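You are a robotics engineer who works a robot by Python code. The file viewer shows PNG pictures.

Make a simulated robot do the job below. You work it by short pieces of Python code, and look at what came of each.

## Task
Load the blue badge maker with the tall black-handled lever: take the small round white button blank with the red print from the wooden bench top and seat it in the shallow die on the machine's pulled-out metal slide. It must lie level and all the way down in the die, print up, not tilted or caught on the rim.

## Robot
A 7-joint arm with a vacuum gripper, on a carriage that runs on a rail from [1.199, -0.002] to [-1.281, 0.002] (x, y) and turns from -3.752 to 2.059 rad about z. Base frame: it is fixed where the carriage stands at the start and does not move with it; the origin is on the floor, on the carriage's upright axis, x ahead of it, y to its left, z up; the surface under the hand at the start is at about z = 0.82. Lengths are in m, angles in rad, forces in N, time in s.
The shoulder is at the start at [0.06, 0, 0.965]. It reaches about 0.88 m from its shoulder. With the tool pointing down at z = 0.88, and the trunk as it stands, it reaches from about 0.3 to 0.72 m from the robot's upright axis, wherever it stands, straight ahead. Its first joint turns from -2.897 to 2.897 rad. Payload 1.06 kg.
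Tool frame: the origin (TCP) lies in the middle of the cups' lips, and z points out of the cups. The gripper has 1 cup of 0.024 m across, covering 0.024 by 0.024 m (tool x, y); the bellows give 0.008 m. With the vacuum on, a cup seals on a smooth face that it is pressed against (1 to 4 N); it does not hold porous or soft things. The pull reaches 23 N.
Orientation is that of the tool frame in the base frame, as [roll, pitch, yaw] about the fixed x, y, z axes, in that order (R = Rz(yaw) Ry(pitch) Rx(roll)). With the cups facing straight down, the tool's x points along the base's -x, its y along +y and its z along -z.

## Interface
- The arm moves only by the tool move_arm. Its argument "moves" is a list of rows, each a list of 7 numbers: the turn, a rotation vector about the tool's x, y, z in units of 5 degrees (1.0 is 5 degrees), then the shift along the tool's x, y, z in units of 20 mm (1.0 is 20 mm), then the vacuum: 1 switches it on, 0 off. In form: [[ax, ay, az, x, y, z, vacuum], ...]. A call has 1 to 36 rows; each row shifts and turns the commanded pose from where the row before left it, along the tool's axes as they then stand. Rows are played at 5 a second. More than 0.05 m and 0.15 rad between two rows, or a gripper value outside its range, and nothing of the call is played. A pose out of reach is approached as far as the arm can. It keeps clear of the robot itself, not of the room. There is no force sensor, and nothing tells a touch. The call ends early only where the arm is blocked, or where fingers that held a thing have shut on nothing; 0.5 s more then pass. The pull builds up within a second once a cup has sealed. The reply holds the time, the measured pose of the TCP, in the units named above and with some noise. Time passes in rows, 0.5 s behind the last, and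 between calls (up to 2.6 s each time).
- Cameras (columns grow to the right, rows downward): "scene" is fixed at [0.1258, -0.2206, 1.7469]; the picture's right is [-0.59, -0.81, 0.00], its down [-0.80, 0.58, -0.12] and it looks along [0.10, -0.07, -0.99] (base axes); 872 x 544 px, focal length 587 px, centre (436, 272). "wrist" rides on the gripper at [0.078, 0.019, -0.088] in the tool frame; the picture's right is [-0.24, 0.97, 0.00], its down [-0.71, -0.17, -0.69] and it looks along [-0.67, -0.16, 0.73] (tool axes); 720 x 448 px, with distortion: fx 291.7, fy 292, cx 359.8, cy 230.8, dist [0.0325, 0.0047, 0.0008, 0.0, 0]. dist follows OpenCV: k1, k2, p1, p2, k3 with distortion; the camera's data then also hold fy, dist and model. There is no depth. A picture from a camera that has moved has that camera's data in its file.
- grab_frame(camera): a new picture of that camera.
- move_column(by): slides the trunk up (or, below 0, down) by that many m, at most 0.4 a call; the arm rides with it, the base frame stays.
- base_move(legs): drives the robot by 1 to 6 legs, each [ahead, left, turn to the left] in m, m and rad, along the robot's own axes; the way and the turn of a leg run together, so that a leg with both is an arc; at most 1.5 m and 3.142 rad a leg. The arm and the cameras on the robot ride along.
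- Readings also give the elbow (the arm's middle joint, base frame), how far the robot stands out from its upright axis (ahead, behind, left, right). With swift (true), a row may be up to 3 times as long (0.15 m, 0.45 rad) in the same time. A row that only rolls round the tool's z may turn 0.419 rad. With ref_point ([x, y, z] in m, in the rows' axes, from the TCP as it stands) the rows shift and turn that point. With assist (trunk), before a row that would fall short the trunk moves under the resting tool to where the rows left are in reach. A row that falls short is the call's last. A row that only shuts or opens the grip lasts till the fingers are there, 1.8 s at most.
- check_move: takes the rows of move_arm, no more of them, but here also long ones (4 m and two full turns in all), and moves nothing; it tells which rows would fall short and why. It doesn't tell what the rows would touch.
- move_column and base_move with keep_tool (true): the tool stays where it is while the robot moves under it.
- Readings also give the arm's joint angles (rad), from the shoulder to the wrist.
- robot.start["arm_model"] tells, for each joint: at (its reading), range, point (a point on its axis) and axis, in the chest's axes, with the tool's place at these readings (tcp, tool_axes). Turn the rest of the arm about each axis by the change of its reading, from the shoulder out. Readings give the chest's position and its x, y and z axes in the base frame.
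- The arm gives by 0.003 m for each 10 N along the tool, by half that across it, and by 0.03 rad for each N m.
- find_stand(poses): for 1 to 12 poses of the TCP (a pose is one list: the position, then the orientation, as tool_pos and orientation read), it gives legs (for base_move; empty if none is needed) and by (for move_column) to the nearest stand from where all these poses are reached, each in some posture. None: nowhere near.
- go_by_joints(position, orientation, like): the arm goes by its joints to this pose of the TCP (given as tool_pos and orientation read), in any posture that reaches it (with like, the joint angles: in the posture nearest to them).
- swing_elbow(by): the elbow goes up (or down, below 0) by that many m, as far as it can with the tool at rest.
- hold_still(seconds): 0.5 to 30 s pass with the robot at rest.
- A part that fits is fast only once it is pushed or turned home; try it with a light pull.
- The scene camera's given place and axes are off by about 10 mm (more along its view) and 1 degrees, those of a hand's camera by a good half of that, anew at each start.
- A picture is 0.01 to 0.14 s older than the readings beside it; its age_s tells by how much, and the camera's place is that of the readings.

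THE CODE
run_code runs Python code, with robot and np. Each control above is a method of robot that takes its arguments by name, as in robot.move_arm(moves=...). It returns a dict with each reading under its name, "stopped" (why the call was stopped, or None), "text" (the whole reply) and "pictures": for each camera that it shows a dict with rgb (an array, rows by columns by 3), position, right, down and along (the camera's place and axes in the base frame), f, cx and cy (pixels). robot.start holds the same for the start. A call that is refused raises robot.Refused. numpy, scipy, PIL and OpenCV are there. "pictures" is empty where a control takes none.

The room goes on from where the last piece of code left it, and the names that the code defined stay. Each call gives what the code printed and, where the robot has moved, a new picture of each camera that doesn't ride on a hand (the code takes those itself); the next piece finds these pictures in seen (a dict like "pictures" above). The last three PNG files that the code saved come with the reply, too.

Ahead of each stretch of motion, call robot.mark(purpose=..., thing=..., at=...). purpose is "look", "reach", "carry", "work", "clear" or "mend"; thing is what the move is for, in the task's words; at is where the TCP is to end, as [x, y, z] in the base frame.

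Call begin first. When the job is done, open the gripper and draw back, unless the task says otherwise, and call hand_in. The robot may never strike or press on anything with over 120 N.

Request:
begin()

```text
The code runs in /workdir/runs/start0.
time_s: 0.0
tool_pos: [0.2391, -0.415, 1.1046]
orientation: [3.141, 0.001, 3.141]
joint angles: [1.124, 0.202, -0.049, 1.415, 0.01, 1.524, -1.171]
elbow: [0.104, -0.093, 1.2823]
trunk travel left (down, up): [-0.372, 0.218]
robot x, y, heading: [0.0007, -0.0001, -0.005]
stands out: [1.409, 1.491, 0.219, 0.465]
chest position: [0.0004, -0.0009, 0.9648]
chest axes: [[1.0, 0.0, 0.0], [0.0, 1.0, 0.0], [0.0, 0.0, 1.0]]
at 0 s; pictures: scene
```

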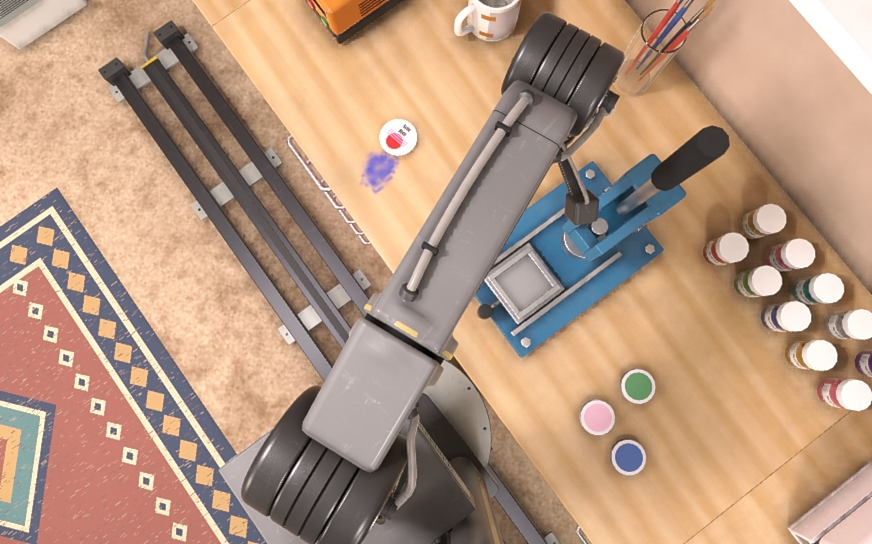

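```python
from PIL import Image
import cv2
s=robot.start
for k,v in s.items():
    if k!='pictures': print(k,v)
def show(p): print({k:v for k,v in p.items() if k!='rgb'})
for c in s['pictures']: show(s['pictures'][c])
sc0=robot.grab_frame(camera='scene')['pictures']['scene']
r=robot.grab_frame(camera='wrist'); w0=r['pictures']['wrist']
show(w0)
Image.fromarray(w0['rgb']).resize((1440,896),Image.LANCZOS).save('w0.png')
def crop(p,box,sc,name):
    im=Image.fromarray(p['rgb'] if isinstance(p,dict) else p).crop(box); im.resize((im.width*sc,im.height*sc),Image.BICUBIC).save(name)
crop(sc0,(450,130,750,380),4,'s0.png')
crop(sc0,(350,100,450,200),8,'s1.png')
```

```text
stopped None
text time_s: 0.0
tool_pos: [0.2391, -0.415, 1.1046]
orientation: [3.141, 0.001, 3.141]
joint angles: [1.124, 0.202, -0.049, 1.415, 0.01, 1.524, -1.171]
elbow: [0.104, -0.093, 1.2823]
trunk travel left (down, up): [-0.372, 0.218]
robot x, y, heading: [0.0007, -0.0001, -0.005]
stands out: [1.409, 1.491, 0.219, 0.465]
chest position: [0.0004, -0.0009, 0.9648]
chest axes: [[1.0, 0.0, 0.0], [0.0, 1.0, 0.0], [0.0, 0.0, 1.0]]
time_s 0.0
tool_pos [0.2391, -0.415, 1.1046]
orientation [3.141, 0.001, 3.141]
joint angles [1.124, 0.202, -0.049, 1.415, 0.01, 1.524, -1.171]
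elbow [0.104, -0.093, 1.2823]
trunk travel left (down, up) [-0.372, 0.218]
robot x, y, heading [0.0007, -0.0001, -0.005]
stands out [1.409, 1.491, 0.219, 0.465]
chest position [0.0004, -0.0009, 0.9648]
chest axes [[1.0, 0.0, 0.0], [0.0, 1.0, 0.0], [0.0, 0.0, 1.0]]
arm_model {'at': [1.12434, 0.20281, -0.048, 1.41494, 0.00977, 1.52402, -1.17181], 'range': [[-2.86234, 2.86234], [-1.46608, 2.05949], [-2.56563, 2.56563], [0.03491, 2.56563], [-2.86234, 2.86234], [-2.00713, 2.00713], [-3.00197, 3.00197]], 'point': [[0.06, 0.0, -0.1637], [0.06, 0.0, 0.0], [0.0686, -0.0181, 0.0974], [0.1028, -0.0936, 0.3171], [0.147, -0.1975, 0.3489], [0.2388, -0.415, 0.3378], [0.2388, -0.415, 0.2678]], 'axis': [[0.0, 0.0, -1.0], [0.902, 0.4318, 0.0], [0.087, -0.1817, 0.9795], [0.9212, 0.3889, -0.0097], [0.3881, -0.9204, -0.0467], [0.9214, 0.3885, 0.0], [0.0, 0.0, -1.0]], 'slides': [False, False, False, False, False, False, False], 'tcp': [0.2388, -0.415, 0.1398], 'tool_axes': [[-1.0, 0.0, 0.0], [0.0, 1.0, 0.0], [0.0, 0.0, -1.0]]}
{'position': array([ 0.1258, -0.2206,  1.7469]), 'right': array([-0.5868, -0.8097,  0.    ]), 'down': array([-0.8035,  0.5823, -0.1238]), 'along': array([ 0.1002, -0.0726, -0.9923]), 'f': 587.3, 'cx': 436.0, 'cy': 272.0, 'age_s': 0.053}
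{'position': array([ 0.1612, -0.3947,  1.1921]), 'right': array([ 2.356e-01,  9.719e-01, -1.000e-04]), 'down': array([ 0.708 , -0.1716,  0.685 ]), 'along': array([ 0.6657, -0.1615, -0.7285]), 'f': 291.7, 'cx': 359.8, 'cy': 230.8, 'fy': 292.0, 'dist': array([0.0325, 0.0047, 0.0008, 0.    , 0.    ]), 'model': 'radial', 'age_s': 0.029}
{'position': array([ 0.1612, -0.3947,  1.1921]), 'right': array([ 2.356e-01,  9.719e-01, -1.000e-04]), 'down': array([ 0.708 , -0.1716,  0.685 ]), 'along': array([ 0.6657, -0.1615, -0.7285]), 'f': 291.7, 'cx': 359.8, 'cy': 230.8, 'fy': 292.0, 'dist': array([0.0325, 0.0047, 0.0008, 0.    , 0.    ]), 'model': 'radial', 'age_s': 0.029}
at 0 s; pictures: w0.png, s0.png, s1.png
```

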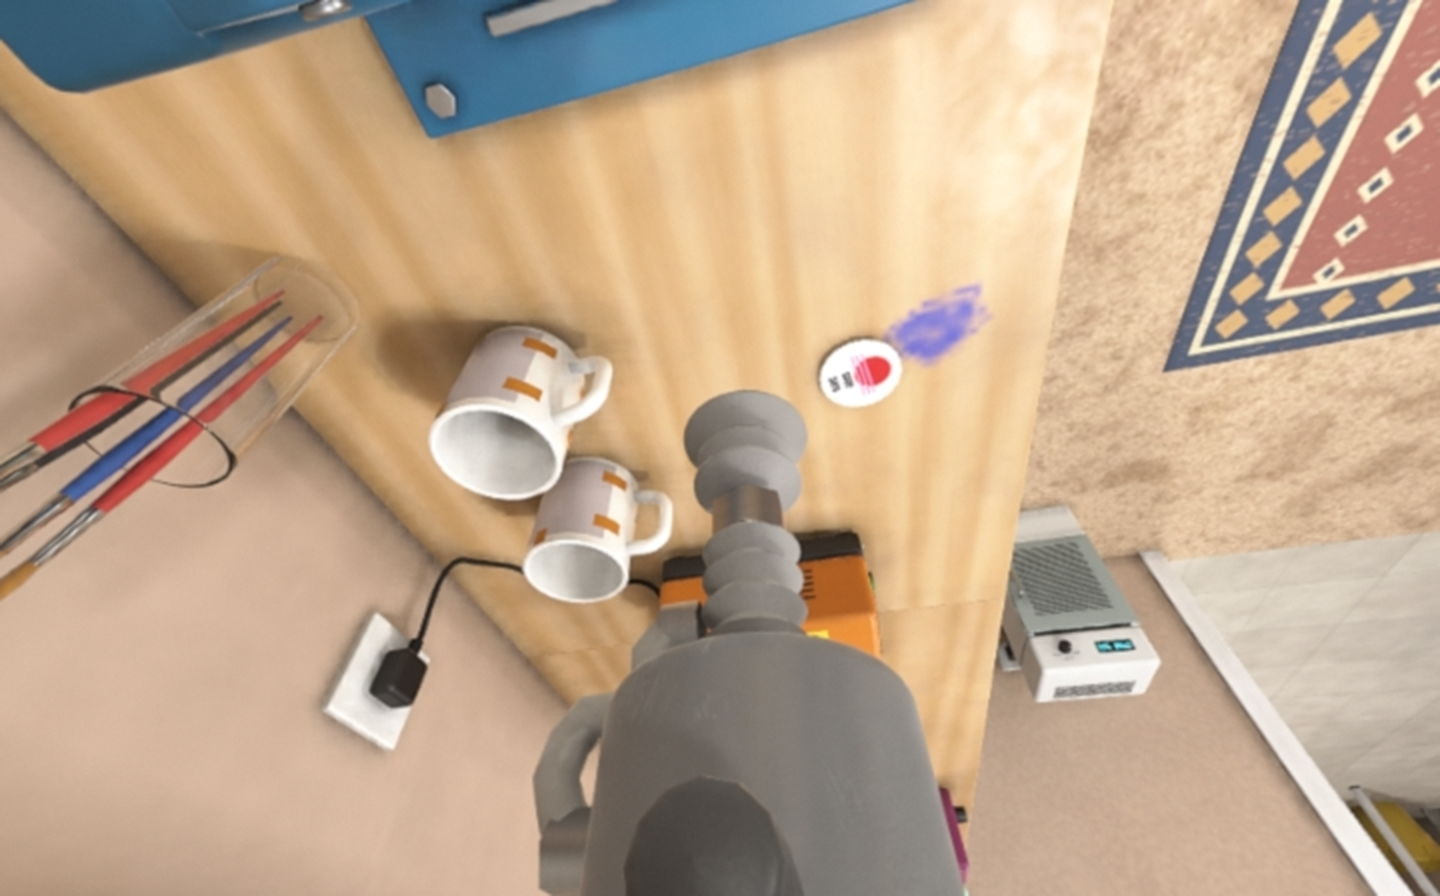

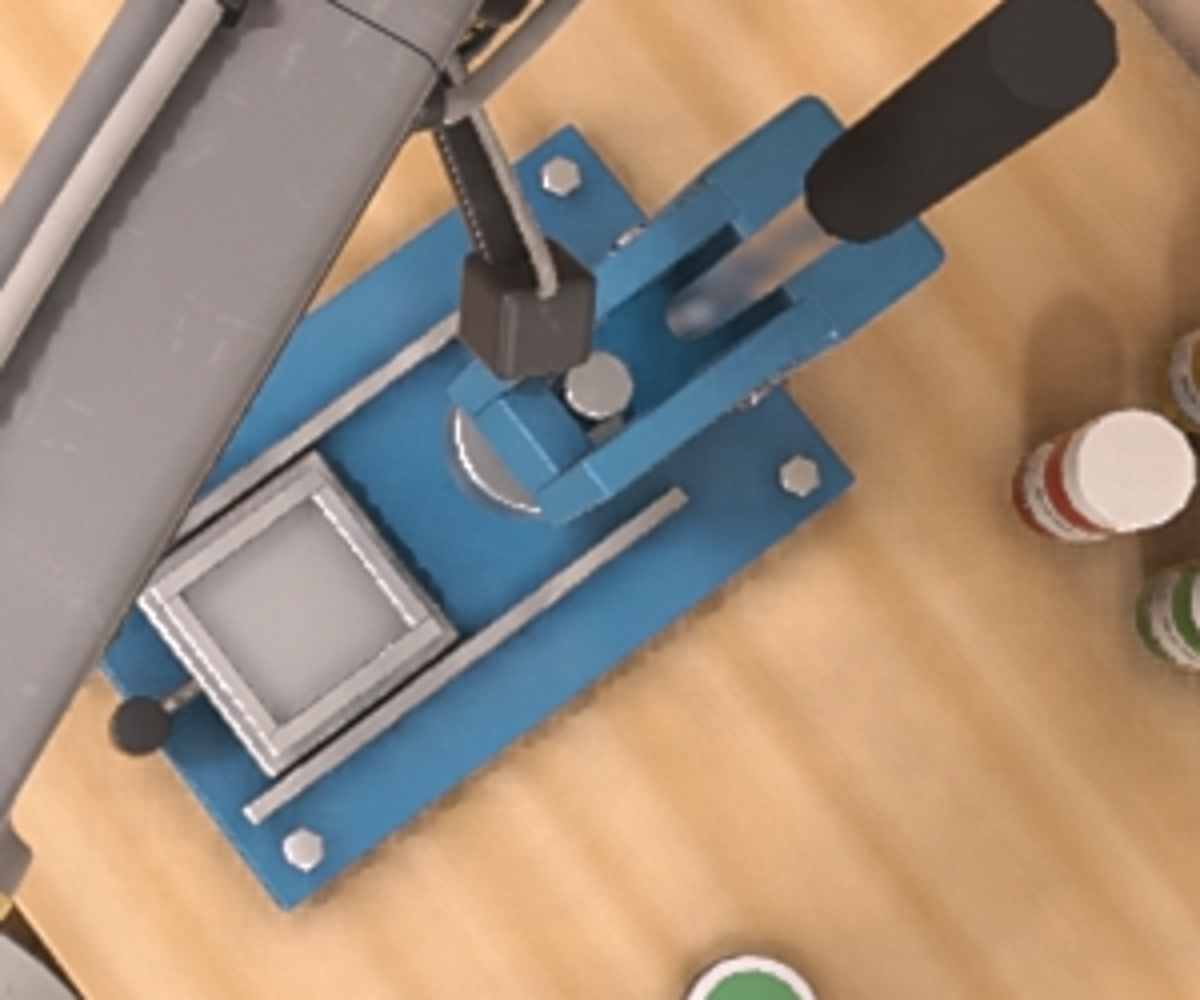

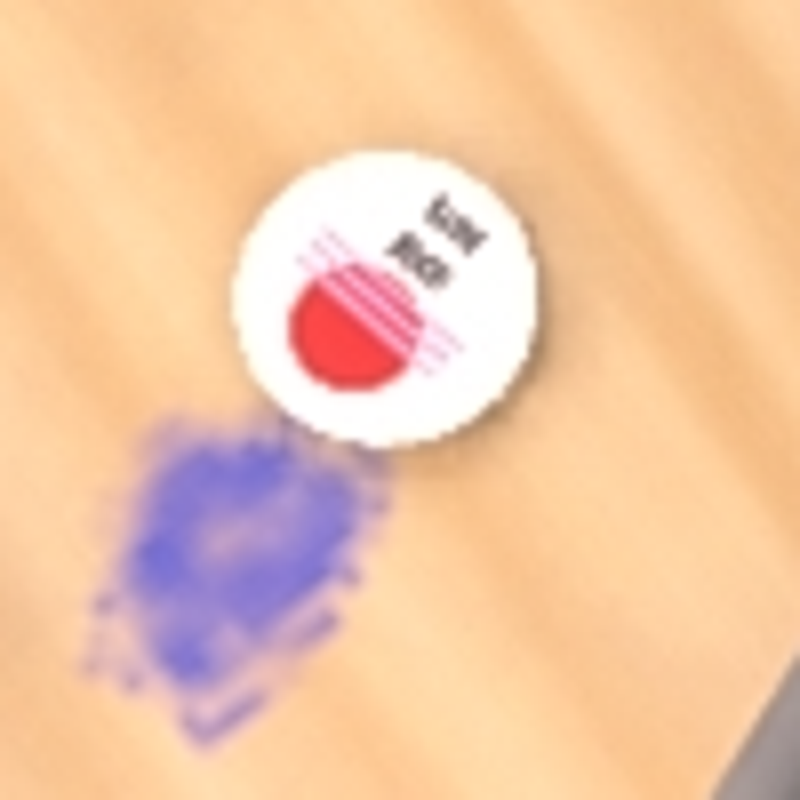

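```python
from scipy.spatial.transform import Rotation as Rot
from scipy.optimize import least_squares
np.set_printoptions(precision=4,suppress=True,linewidth=150)
def Rc(p):
    M=np.array([p['right'],p['down'],p['along']]).T
    u,_,v=np.linalg.svd(M); return u@v
def Kc(p): return np.array([[p['f'],0,p['cx']],[0,p.get('fy',p['f']),p['cy']],[0,0,1.]])
def ray(p,uv):
    uv=np.array(uv,float).reshape(-1,1,2)
    n=cv2.undistortPoints(uv,Kc(p),np.array(p.get('dist',np.zeros(5)),float)).reshape(-1,2)
    d=np.c_[n,np.ones(len(n))]@Rc(p).T
    return d/np.linalg.norm(d,axis=1)[:,None]
def onz(p,uv,z):
    d=ray(p,uv);o=np.array(p['position']);return o+d*((z-o[2])/d[:,2])[:,None]
def proj(p,X):
    X=np.array(X,float).reshape(-1,3);Y=(X-p['position'])@Rc(p)
    return cv2.projectPoints(Y,np.zeros(3),np.zeros(3),Kc(p),np.array(p.get('dist',np.zeros(5)),float))[0].reshape(-1,2)
def tri(obs):
    A=np.zeros((3,3));b=np.zeros(3)
    for p,uv in obs:
        d=ray(p,uv)[0];M=np.eye(3)-np.outer(d,d);A+=M;b+=M@p['position']
    X=np.linalg.solve(A,b);return X,[proj(p,X)[0]-uv for p,uv in obs]
print('blank',tri([(sc0,(350+385/8-.5,100+298/8-.5)),(w0,(429.7,186))]))
print('bolt',tri([(sc0,(450+561/4-.5,130+176/4-.5)),(w0,(219.5,50))]))
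print('corner',tri([(sc0,(450+571/4-.5,130+125/4-.5)),(w0,(216,68))]))
print(onz(sc0,[(350+232/8,137),(350+540/8,137)],0.825))
for z in (0.82,0.84,0.86):
    P=onz(sc0,np.array([(182,597),(318,489),(417,622),(278,727)])/4+[449.5,129.5],z);print(P,P.mean(0),np.linalg.norm(P-np.roll(P,1,0),axis=1))
print('base',onz(sc0,np.array([(571,125),(853,480),(287,909),(100,665)])/4+[449.5,129.5],.83))
for z in (.95,1.0,1.05): print('head',onz(sc0,np.array([(450,388),(553,524),(810,97),(942,255)])/4+[449.5,129.5],z))
for z in (1.1,1.2,1.25): print('lever',onz(sc0,[(712,140)],z))
```

```text
blank (array([ 0.4254, -0.3592,  0.8408]), [array([-1.379 ,  4.3998]), array([-3.4801,  3.8219])])
bolt (array([ 0.2358, -0.7198,  0.4739]), [array([-1.5264, -0.7934]), array([-1.6645, -1.6805])])
corner (array([ 0.2469, -0.6968,  0.5798]), [array([-2.906, -0.928]), array([-3.3813, -2.4925])])
[[ 0.4528 -0.3429  0.825 ]
 [ 0.416  -0.3937  0.825 ]]
[[ 0.1557 -0.358   0.82  ]
 [ 0.1586 -0.4279  0.82  ]
 [ 0.093  -0.4275  0.82  ]
 [ 0.0921 -0.3578  0.82  ]] [ 0.1248 -0.3928  0.82  ] [0.0636 0.0699 0.0656 0.0696]
[[ 0.155  -0.355   0.84  ]
 [ 0.1579 -0.4234  0.84  ]
 [ 0.0937 -0.423   0.84  ]
 [ 0.0928 -0.3549  0.84  ]] [ 0.1249 -0.3891  0.84  ] [0.0622 0.0684 0.0642 0.0681]
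[[ 0.1544 -0.352   0.86  ]
 [ 0.1572 -0.4189  0.86  ]
 [ 0.0944 -0.4185  0.86  ]
 [ 0.0935 -0.3519  0.86  ]] [ 0.1249 -0.3854  0.86  ] [0.0609 0.0669 0.0628 0.0666]
base [[ 0.2169 -0.5976  0.83  ]
 [ 0.0371 -0.599   0.83  ]
 [ 0.0342 -0.3169  0.83  ]
 [ 0.1527 -0.3145  0.83  ]]
head [[ 0.1555 -0.4569  0.95  ]
 [ 0.0971 -0.4567  0.95  ]
 [ 0.1638 -0.6223  0.95  ]
 [ 0.0925 -0.6241  0.95  ]]
head [[ 0.1536 -0.4421  1.    ]
 [ 0.0989 -0.4419  1.    ]
 [ 0.1615 -0.5971  1.    ]
 [ 0.0945 -0.5988  1.    ]]
head [[ 0.1517 -0.4273  1.05  ]
 [ 0.1007 -0.4271  1.05  ]
 [ 0.1591 -0.5719  1.05  ]
 [ 0.0966 -0.5734  1.05  ]]
lever [[ 0.1292 -0.6123  1.1   ]]
lever [[ 0.1287 -0.5518  1.2   ]]
lever [[ 0.1284 -0.5215  1.25  ]]
at 0 s; pictures: none, as the robot has not moved
```

```python
def grab(cam,n=6):
    rs=[robot.grab_frame(camera=cam) for i in range(n)]
    ps=[r['pictures'][cam] for r in rs]
    p=dict(ps[-1]);p['rgbf']=np.mean([q['rgb'].astype(float) for q in ps],0);p['rgb']=np.clip(p['rgbf']+.5,0,255).astype(np.uint8)
    for k in ('position','right','down','along'): p[k]=np.mean([q[k] for q in ps],0)
    if 'tool_pos' in rs[0]:
        p['tp']=np.mean([r['tool_pos'] for r in rs],0);p['tR']=Rot.from_euler('xyz',[r['orientation'] for r in rs]).mean().as_matrix()
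        p['tps']=np.std([r['tool_pos'] for r in rs],0)
    return p
print({k:v for k,v in r.items() if k!='pictures'})
w0=grab('wrist');sc0=grab('scene')
print(w0.get('tp'),w0.get('tps'),w0.get('tR'))
print('cam in tool',w0['tR'].T@(w0['position']-w0['tp']),w0['tR'].T@Rc(w0))
def overlay(p,box,sc,name,curves=(),pts=()):
    im=np.array(Image.fromarray(p['rgb']).crop(box).resize(((box[2]-box[0])*sc,(box[3]-box[1])*sc),Image.BICUBIC))
    for c in curves:
        for q in c:
            q=(np.array(q)-box[:2]+.5)*sc; cv2.circle(im,(int(q[0]),int(q[1])),1,(0,200,0),-1)
    for q in pts:
        q=(np.array(q)-box[:2]+.5)*sc; cv2.drawMarker(im,(int(q[0]),int(q[1])),(255,0,0),0,9,1)
    Image.fromarray(im).save(name)
th=np.linspace(0,2*np.pi,72,endpoint=False)
def circ(c,r): return np.array(c)+r*np.c_[np.cos(th),np.sin(th),0*th]
overlay(w0,(300,150,460,330),6,'c0.png',[proj(w0,circ(w0['tp'],.012))],proj(w0,[w0['tp']+[0,0,z] for z in np.arange(0,.07,.01)]))
print(onz(w0,[(429.7,186),(219.5,50),(216,68)],.826),onz(sc0,[(397.6,136.8),(589.7,173.5),(592.2,160.7)],.826))
for z in (1.2,1.25,1.3):print(onz(sc0,[(615,100),(620,55),(550,14),(503,80)],z)-w0['tp'])
```

```text
{'stopped': None, 'text': 'taken', 'taken': ''}
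None None None
Traceback (most recent call last):
  File "code3", line 13, in <module>
    print('cam in tool',w0['tR'].T@(w0['position']-w0['tp']),w0['tR'].T@Rc(w0))
                        ~~^^^^^^
KeyError: 'tR'
at 0 s; pictures: none, as the robot has not moved
```

```python
ps=[robot.grab_frame(camera='wrist')['pictures']['wrist'] for i in range(6)]
for p in ps: print(p['position'],p['right'],p['along'])
tp0=np.array(s['arm_model']['tcp']);tR0=np.array(s['arm_model']['tool_axes']).T
cam_t=tR0.T@(w0['position']-tp0);cam_R=tR0.T@Rc(w0)
print(cam_t,cam_R)
def toolpose(p):
    R=Rc(p)@cam_R.T;return p['position']-R@cam_t,R
w0['tp'],w0['tR']=toolpose(w0)
def overlay(p,box,sc,name,curves=(),pts=()):
    im=np.array(Image.fromarray(p['rgb']).crop(box).resize(((box[2]-box[0])*sc,(box[3]-box[1])*sc),Image.BICUBIC))
    for c in curves:
        for q in c:
            q=(np.array(q)-box[:2]+.5)*sc; cv2.circle(im,(int(q[0]),int(q[1])),1,(0,200,0),-1)
    for q in pts:
        q=(np.array(q)-box[:2]+.5)*sc; cv2.drawMarker(im,(int(q[0]),int(q[1])),(255,0,0),0,9,1)
    Image.fromarray(im).save(name)
th=np.linspace(0,2*np.pi,72,endpoint=False)
def circ(c,r): return np.array(c)+r*np.c_[np.cos(th),np.sin(th),0*th]
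overlay(w0,(300,150,460,330),6,'c0.png',[proj(w0,circ(w0['tp'],.012))],proj(w0,[w0['tp']+[0,0,z] for z in np.arange(0,.07,.01)]))
print(onz(w0,[(429.7,186),(219.5,50),(216,68)],.826),onz(sc0,[(397.6,136.8),(589.7,173.5),(592.2,160.7)],.826))
for z in (1.2,1.25,1.3):print(onz(sc0,[(615,100),(620,55),(550,14),(503,80)],z)-w0['tp'])
def ortho(p,z,x0,x1,y0,y1,res=.0005):
    xs=np.arange(x0,x1,res);ys=np.arange(y1,y0,-res);X,Y=np.meshgrid(xs,ys)
    uv=proj(p,np.c_[X.ravel(),Y.ravel(),np.full(X.size,z)]).reshape(*X.shape,2).astype(np.float32)
    return cv2.remap(p['rgb'],uv[...,0],uv[...,1],cv2.INTER_CUBIC)
Image.fromarray(np.hstack([ortho(p,.82,.1,.65,-.75,-.2,.0008) for p in (sc0,w0)])).save('o.png')
```

```text
[ 0.1612 -0.3947  1.1921] [ 0.2356  0.9719 -0.0001] [ 0.6657 -0.1615 -0.7285]
[ 0.1612 -0.3947  1.1921] [ 0.2356  0.9719 -0.0001] [ 0.6657 -0.1615 -0.7285]
[ 0.1612 -0.3947  1.1921] [ 0.2356  0.9719 -0.0001] [ 0.6657 -0.1615 -0.7285]
[ 0.1612 -0.3947  1.1921] [ 0.2356  0.9719 -0.0001] [ 0.6657 -0.1615 -0.7285]
[ 0.1612 -0.3947  1.1921] [ 0.2356  0.9719 -0.0001] [ 0.6657 -0.1615 -0.7285]
[ 0.1612 -0.3947  1.1921] [ 0.2356  0.9719 -0.0001] [ 0.6657 -0.1615 -0.7285]
[ 0.0776  0.0203 -1.0523] [[-0.2356 -0.708  -0.6657]
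 [ 0.9718 -0.1716 -0.1615]
 [ 0.0001 -0.685   0.7285]]
[[ 0.4307 -0.352   0.826 ]
 [ 0.201  -0.5596  0.826 ]
 [ 0.2154 -0.5731  0.826 ]] [[ 0.435  -0.3675  0.826 ]
 [ 0.203  -0.5829  0.826 ]
 [ 0.2175 -0.5992  0.826 ]]
[[-0.0234 -0.0859  1.0602]
 [ 0.0102 -0.1184  1.0602]
 [ 0.0848 -0.0887  1.0602]
 [ 0.057  -0.0098  1.0602]]
[[-0.0316 -0.0602  1.1102]
 [-0.0011 -0.0898  1.1102]
 [ 0.0667 -0.0629  1.1102]
 [ 0.0415  0.0089  1.1102]]
[[-0.0398 -0.0346  1.1602]
 [-0.0123 -0.0612  1.1602]
 [ 0.0487 -0.037   1.1602]
 [ 0.026   0.0276  1.1602]]
at 0 s; pictures: c0.png, o.png
```

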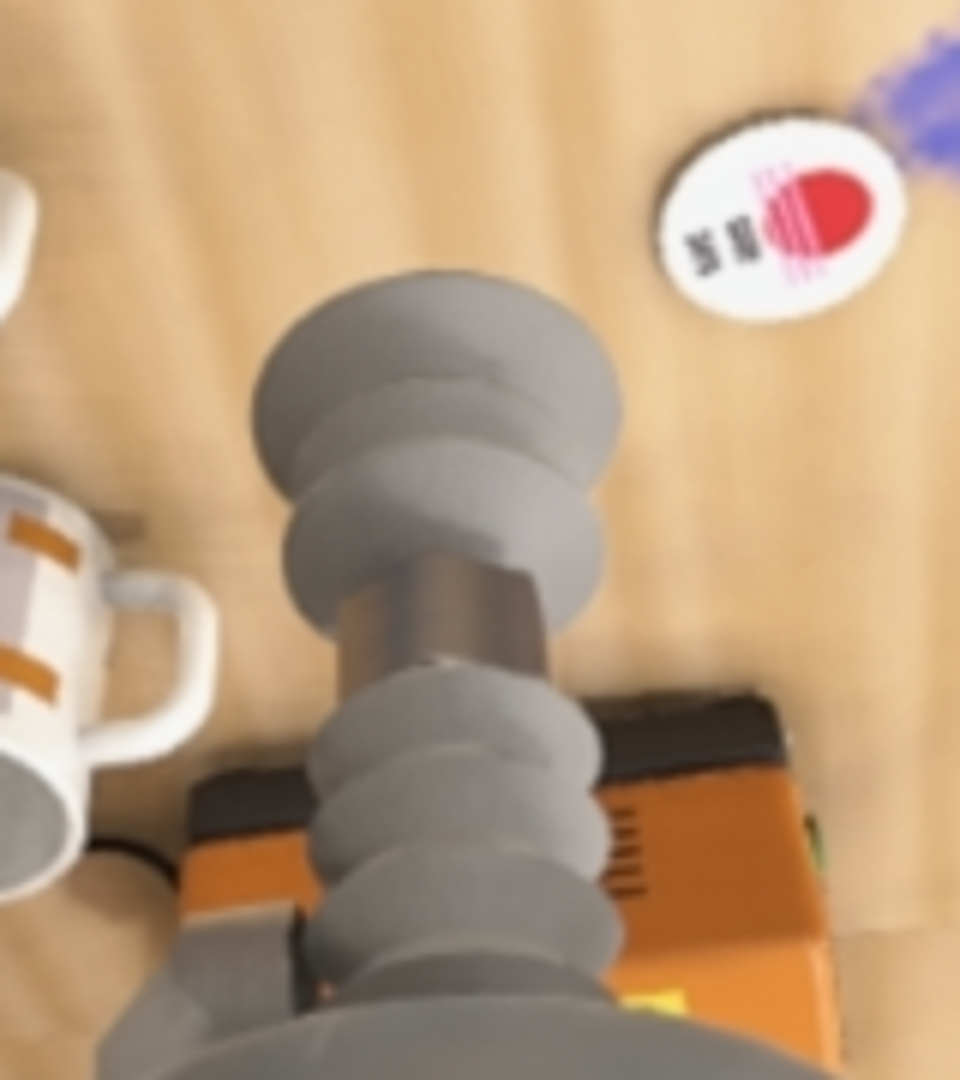

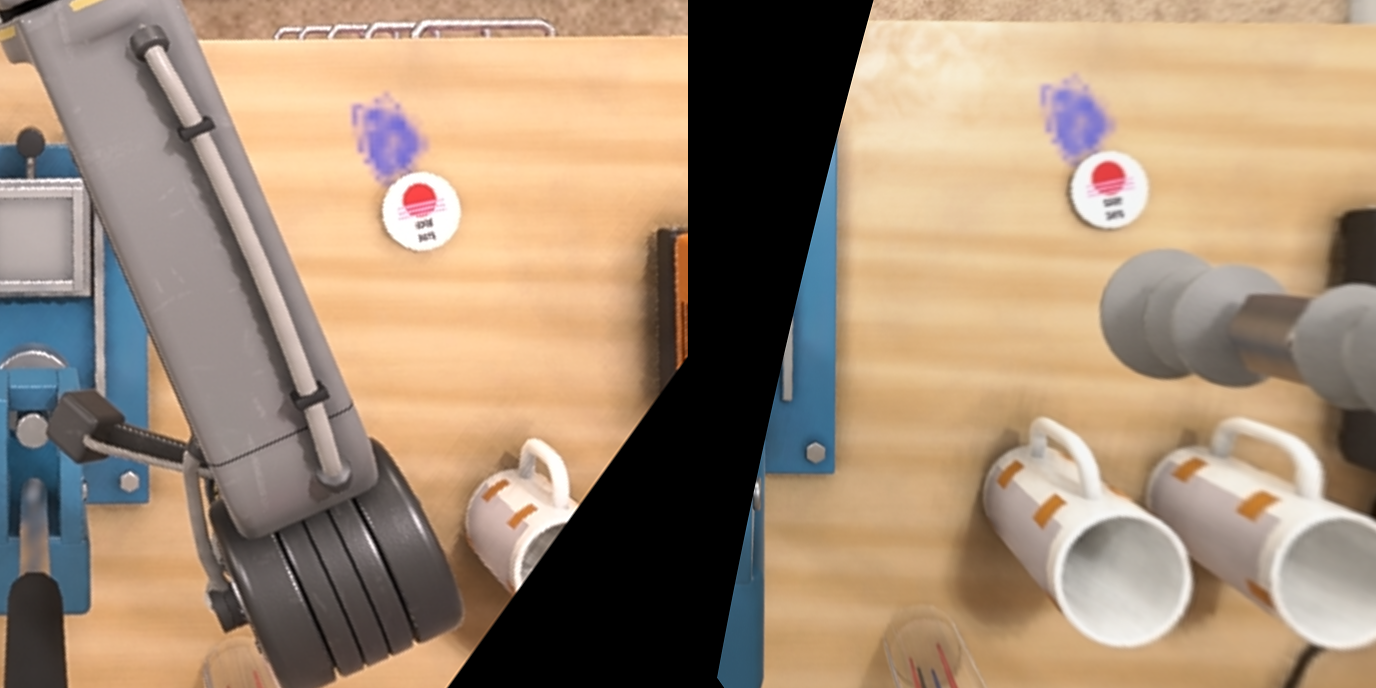

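```python
tp0=np.array(s['arm_model']['tcp'])+[0,0,.965]
print(tR0.T@(w0['position']-tp0), tR0.T@(w0['position']-np.array(s['tool_pos'])))
cam_t=np.array([.0778,.019,-.0875])
w0['tp'],w0['tR']=toolpose(w0);print(w0['tp'])
from scipy.ndimage import map_coordinates, gaussian_filter1d
def edge_pts(img,pts,nrm,w=4,sign=0):
    out=[];st=[];t=np.arange(-w,w+.01,.1)
    for q,n in zip(pts,nrm):
        v=map_coordinates(img,[q[1]+t*n[1],q[0]+t*n[0]],order=1,mode='nearest')
        g=gaussian_filter1d(v,6,order=1,mode='nearest')*10
        g=np.abs(g) if sign==0 else g*sign
        i=np.argmax(g);out.append(q+t[i]*n);st.append(g[i])
    return np.array(out),np.array(st)
def normals(c):
    d=np.roll(c,-1,0)-np.roll(c,1,0);n=np.c_[d[:,1],-d[:,0]];n/=np.linalg.norm(n,axis=1)[:,None]
    return n*np.sign(((c-c.mean(0))*n).sum())
c=proj(w0,circ(w0['tp'],.012));print('nominal',c.min(0),c.max(0))
c2=c+np.array([372.3,194.6])-[(c[:,0].min()+c[:,0].max())/2,c[:,1].min()]
e,st=edge_pts(w0['rgbf'].mean(2),c2,normals(c2),3,1)
m=c2[:,1]<230;cup_e=e[m]
def fitcirc(P,r=None):
    f=least_squares(lambda x:np.linalg.norm(P[:,:2]-x[:2],axis=1)-(x[2] if r is None else r),[*P[:,:2].mean(0),.02],loss='soft_l1',f_scale=.0002)
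    return f.x,np.std(f.fun)
for dz in (0,.001,.002,-.001,-.002):
    x,sd=fitcirc(onz(w0,cup_e,w0['tp'][2]+dz));print(dz,(x-[*w0['tp'][:2],0])*1000,sd*1000)
overlay(w0,(300,150,460,330),6,'c0.png',[c],list(cup_e)+list(proj(w0,[w0['tp']+[0,0,z] for z in np.arange(0,.07,.01)])))
for z in (1.25,1.3):print(onz(sc0,[(615,100),(620,55),(550,14),(503,80)],z)-w0['tp'])
```

```text
[ 0.0776  0.0203 -0.0873] [ 0.0779  0.0203 -0.0875]
[ 0.239  -0.4137  1.1046]
nominal [329.9238 203.4606] [389.0845 247.2535]
0 [-2.6228  5.8721 12.2522] 0.26132040009194274
0.001 [-3.4821  6.0221 12.1121] 0.258313865860538
0.002 [-4.3414  6.1721 11.972 ] 0.25530735444876906
-0.001 [-1.7634  5.7221 12.3923] 0.2643269603336477
-0.002 [-0.9041  5.5721 12.5324] 0.2673335464385516
[[-0.0318 -0.0615  0.1454]
 [-0.0013 -0.0911  0.1454]
 [ 0.0665 -0.0642  0.1454]
 [ 0.0413  0.0076  0.1454]]
[[-0.04   -0.0359  0.1954]
 [-0.0125 -0.0625  0.1954]
 [ 0.0485 -0.0383  0.1954]
 [ 0.0258  0.0263  0.1954]]
at 0 s; pictures: c0.png
```

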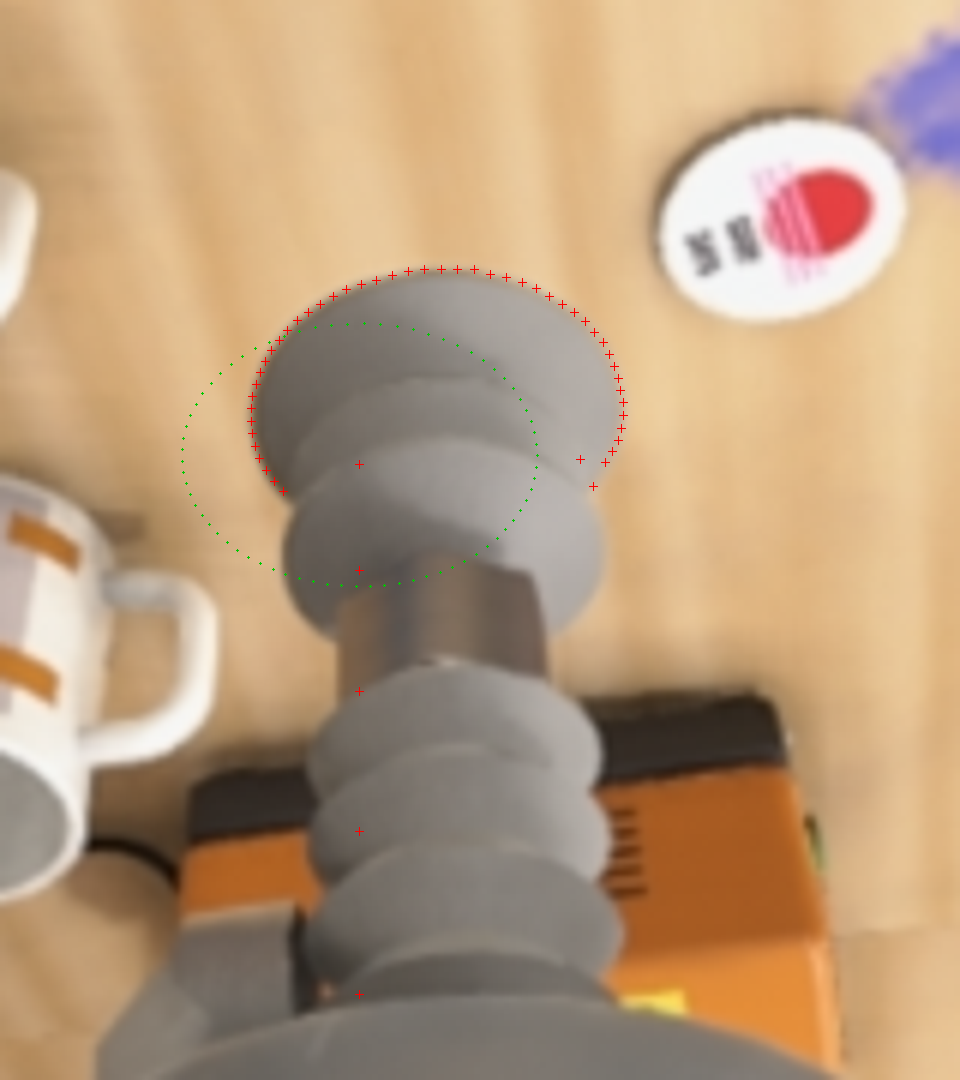

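```python
cmd={'p':np.array([.239,-.4145,1.1046]),'R':tR0.copy()}
log=[]
def ease(n):
    t=np.arange(1,n+1)/n; return t*t*(3-2*t)
def bez(P,u):
    P=[np.array(q,float) for q in P]
    while len(P)>1: P=[a*(1-u)+b*u for a,b in zip(P[:-1],P[1:])]
    return P[0]
def rows_for(poses,vac):
    p,R=cmd['p'],cmd['R'];rows=[]
    for i,(q,Q) in enumerate(poses):
        v=vac[i] if hasattr(vac,'__len__') else vac
        rows.append([*map(float,Rot.from_matrix(R.T@Q).as_rotvec()/np.radians(5)),*map(float,R.T@(q-p)/.02),v]);p,R=q,Q
    return rows
def path(ctrl,n,R1=None):
    R0=cmd['R'];R1=R0 if R1 is None else R1
    rv=Rot.from_matrix(R0.T@R1).as_rotvec()
    return [(bez([cmd['p']]+list(ctrl),u),R0@Rot.from_rotvec(rv*u).as_matrix()) for u in ease(n)]
def play(poses,vac):
    r=robot.move_arm(moves=rows_for(poses,vac));cmd['p'],cmd['R']=poses[-1];log.append((cmd['p'].copy(),r));print(r['text'],'\nstopped',r['stopped'],'cmd',cmd['p']);return r
goal=np.array([.431,-.359,.885])
poses=path([[.42,-.362,1.03],goal],12)
ck=robot.check_move(moves=rows_for(poses+[(goal-[0,0,.065],cmd['R'])],0));print(ck['text'])
```

```text
every row is in reach
at 0 s; pictures: scene
```

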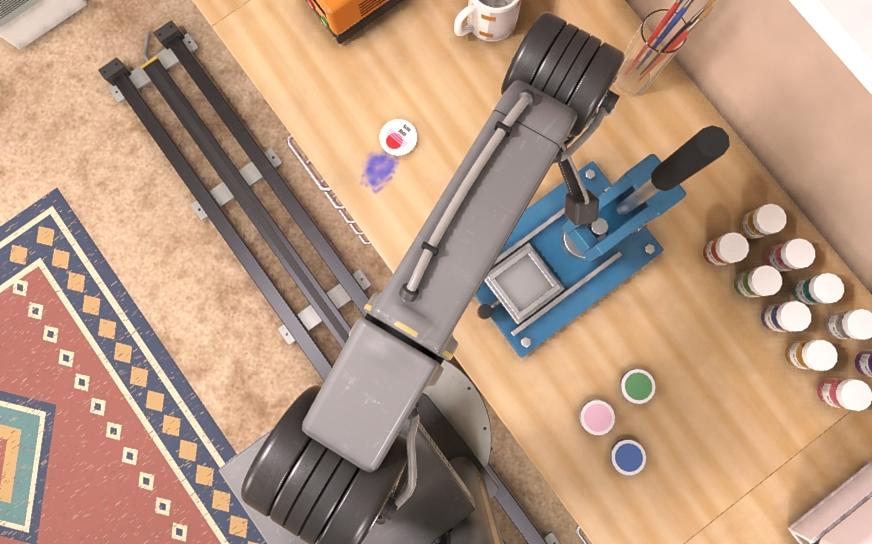

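```python
robot.mark(purpose='reach',thing='white button blank with the red print',at=[.431,-.359,.824])
r=play(poses,0)
w1=grab('wrist');sc1=grab('scene');w1['tp'],w1['tR']=toolpose(w1);print(w1['tp'],w1['tR'])
crop(w1,(0,0,720,448),2,'w1.png')
crop(sc1,(450,110,750,380),4,'s0.png')
crop(sc1,(470,230,580,340),10,'s1.png')
```

```text
time_s: 2.9
tool_pos: [0.4317, -0.3581, 0.8857]
orientation: [3.141, 0.001, 3.141]
joint angles: [0.808, 0.532, 0.052, 1.587, -0.031, 1.025, -0.747]
elbow: [0.1961, -0.1457, 1.2297]
joints allow a turn about the tool's z of: [4.363, -2.967]
trunk travel left (down, up): [-0.372, 0.218]
robot x, y, heading: [0.0007, -0.0001, -0.005]
stands out: [1.409, 1.491, 0.218, 0.415]
chest position: [0.0004, -0.0009, 0.9648]
chest axes: [[1.0, 0.0, 0.0], [0.0, 1.0, 0.0], [0.0, 0.0, 1.0]] 
stopped None cmd [ 0.431 -0.359  0.885]
[ 0.4304 -0.3581  0.8851] [[-1.     -0.0007  0.0003]
 [-0.0007  1.      0.    ]
 [-0.0003  0.     -1.    ]]
at 3 s; pictures: scene, w1.png, s0.png, s1.png
```

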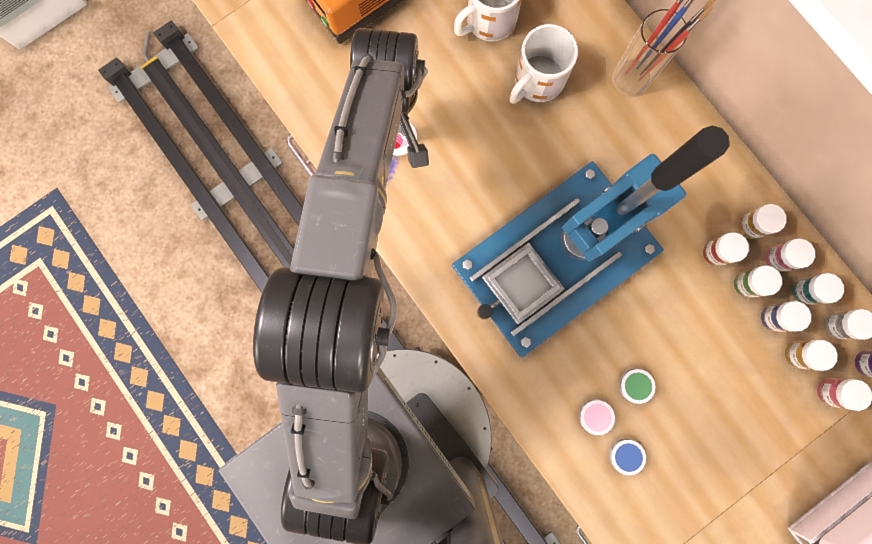

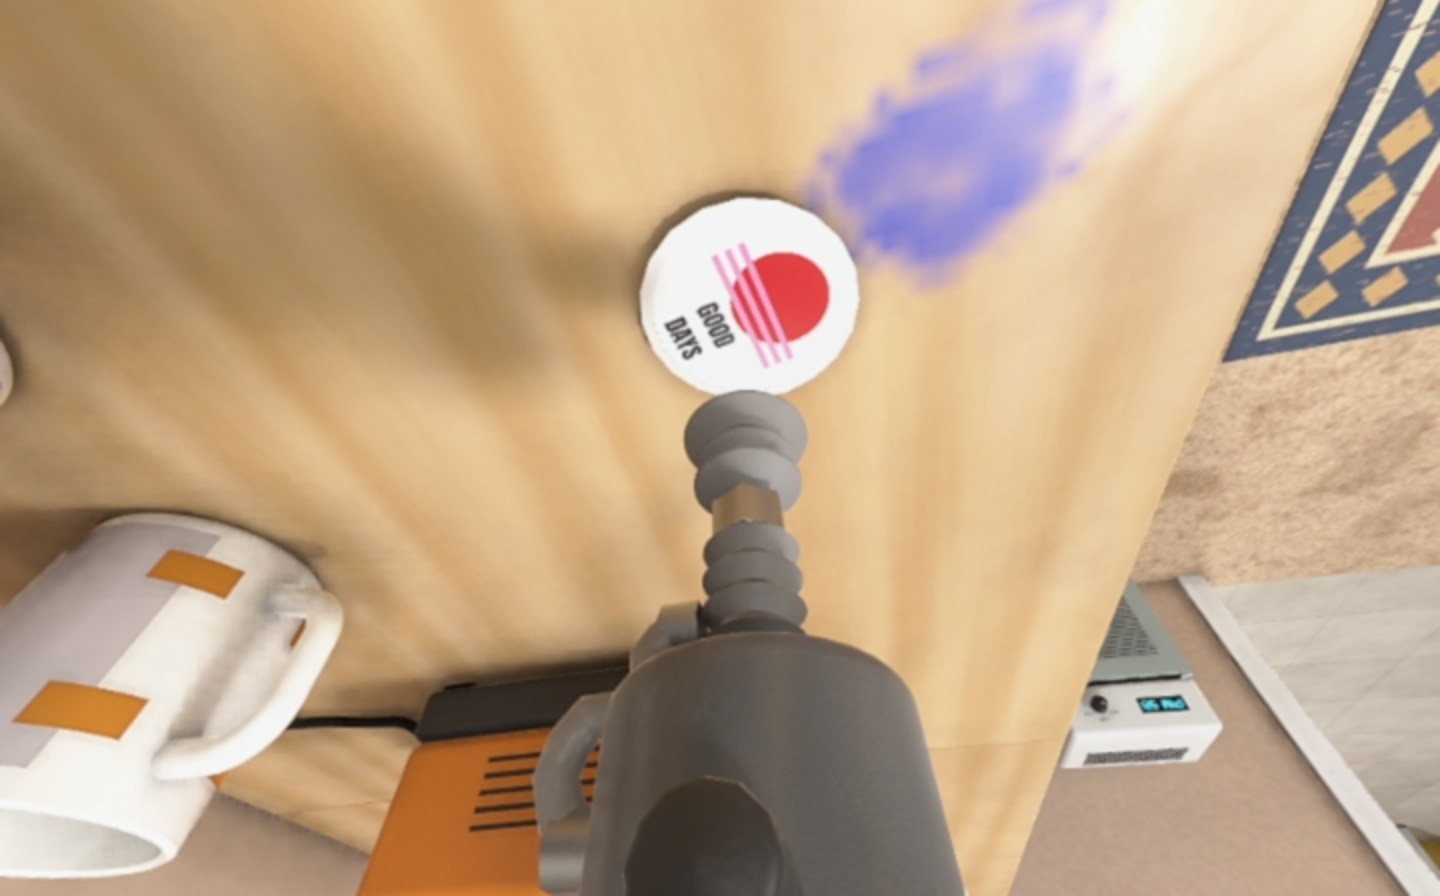

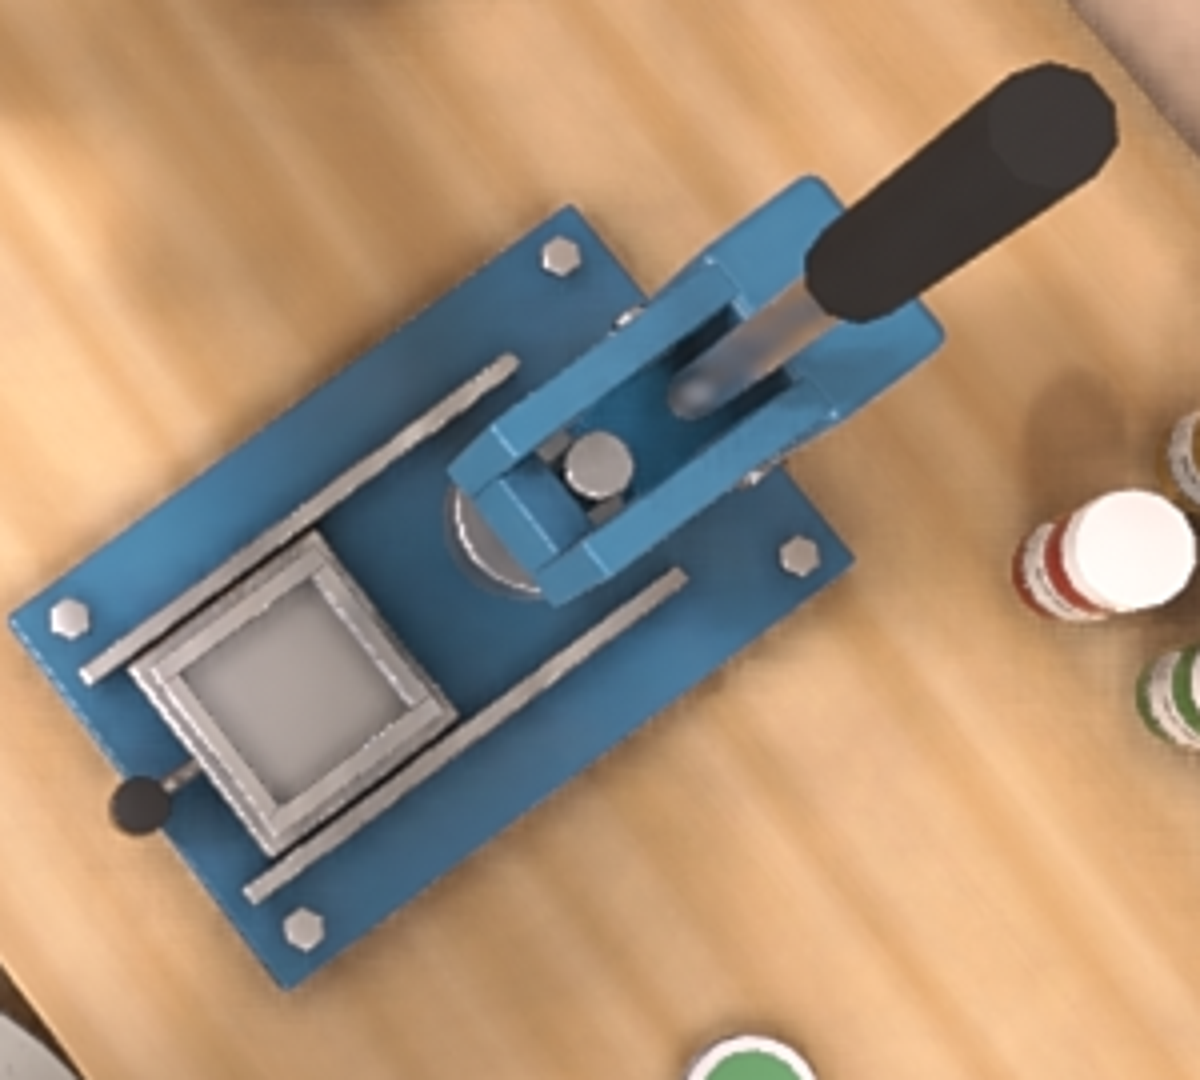

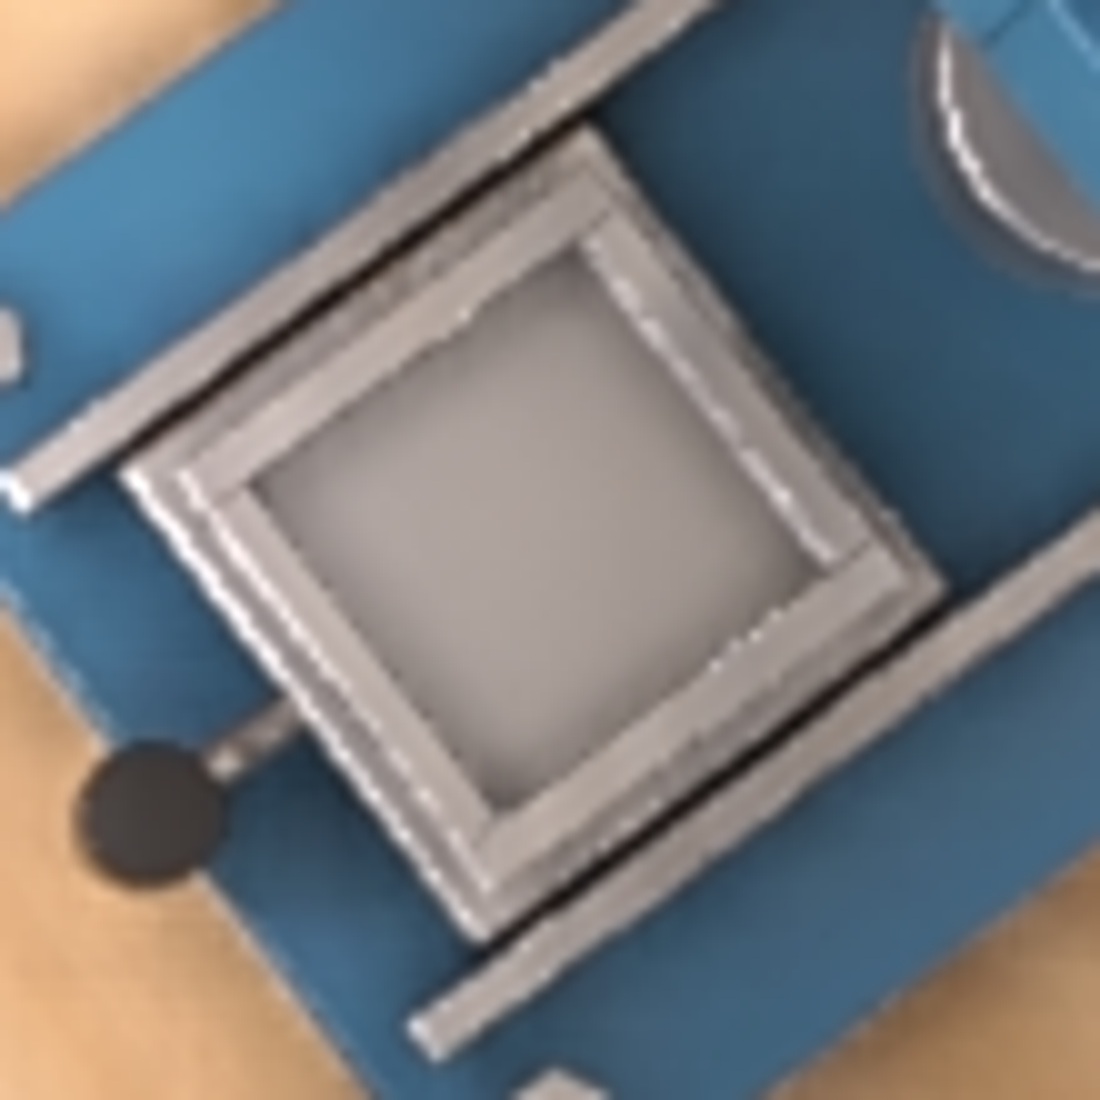

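```python
def patch(p,X,ax,ay,n,res):
    g=(np.arange(n)-(n-1)/2)*res;A,B=np.meshgrid(g,g)
    uv=proj(p,X+A.ravel()[:,None]*ax+B.ravel()[:,None]*ay).reshape(n,n,2).astype(np.float32)
    return cv2.remap(p['rgbf'].astype(np.float32),uv[...,0],uv[...,1],cv2.INTER_CUBIC)
def match(pa,ua,pb,ub,z,size,ch=(1/3,1/3,1/3),blur=1.5):
    n=61;res=size/n;ex,ey=np.eye(3)[:2]
    Xa=onz(pa,ua,z)[0];Xb=onz(pb,ub,z)[0]
    a=cv2.GaussianBlur((patch(pa,Xa,ex,ey,n,res)@np.array(ch)).astype(np.float32),(0,0),blur)
    b=cv2.GaussianBlur((patch(pb,Xb,ex,ey,n+20,res)@np.array(ch)).astype(np.float32),(0,0),blur)
    m=cv2.matchTemplate(b,a,cv2.TM_CCOEFF_NORMED);j,i=np.unravel_index(m.argmax(),m.shape)
    if min(i,j)==0 or max(i,j)==20: return np.array(ub),0
    f=lambda l,c,r:.5*(l-r)/(l-2*c+r)
    d=np.array([i+f(*m[j,i-1:i+2])-10,j+f(*m[j-1:j+2,i])-10,0])*res
    return proj(pb,Xb+d)[0],m.max()
h=lambda u:np.array(u)/2-.5
feats=[] # (plane, {view:uv})
for a,b in [((1231,324),(1316,299)),((1246,289),(1342,252)),((1263,249),(1371,197)),((1282,206),(1405,135)),((1282,314),(1384,286)),((1168,370),(1226,360))]:
    u,q=match(w1,h(b),w0,h(a),0,.11);print(u-h(a),q);feats.append(('floor',{'w1':h(b),'w0':u}))
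crop(w0,(390,130,510,220),9,'a.png');crop(w1,(300,0,580,210),4,'b.png')
V={'w0':w0,'w1':w1,'sc0':sc0,'sc1':sc1}
def blank_edges(p,uvc,z,r=.030,w=3):
    c=onz(p,uvc,z)[0]
    for it in range(3):
        cc=proj(p,circ(c,r));e,st=edge_pts(p['rgbf'][...,2],cc,normals(cc),w,-1)
        x,sd=fitcirc(onz(p,e,z));c[:2]=x[:2];r=x[2]
    print(x,sd);return e
be={'w0':blank_edges(w0,(429.7,186),.826),'w1':blank_edges(w1,(374.5,151),.826,w=5),'sc0':blank_edges(sc0,(397.6,136.8),.826)}
overlay(w1,(305,85,445,215),7,'c.png',[],be['w1'])
```

```text
[ 0.1294 -0.3431] 0.99657184
[ 0.436  -0.2834] 0.9950001
[ 0.2524 -0.1603] 0.99381554
[-1.4742  0.0049] 0.6375352
[ 0.0306 -0.0284] 0.9417863
[-0.9215  0.1572] 0.98617613
[ 0.4327 -0.352   0.0302] 0.00016255461509009981
[ 0.4326 -0.3505  0.0299] 0.000730561764117658
[ 0.4349 -0.3677  0.0309] 0.00023089940722193655
at 3 s; pictures: a.png, b.png, c.png
```

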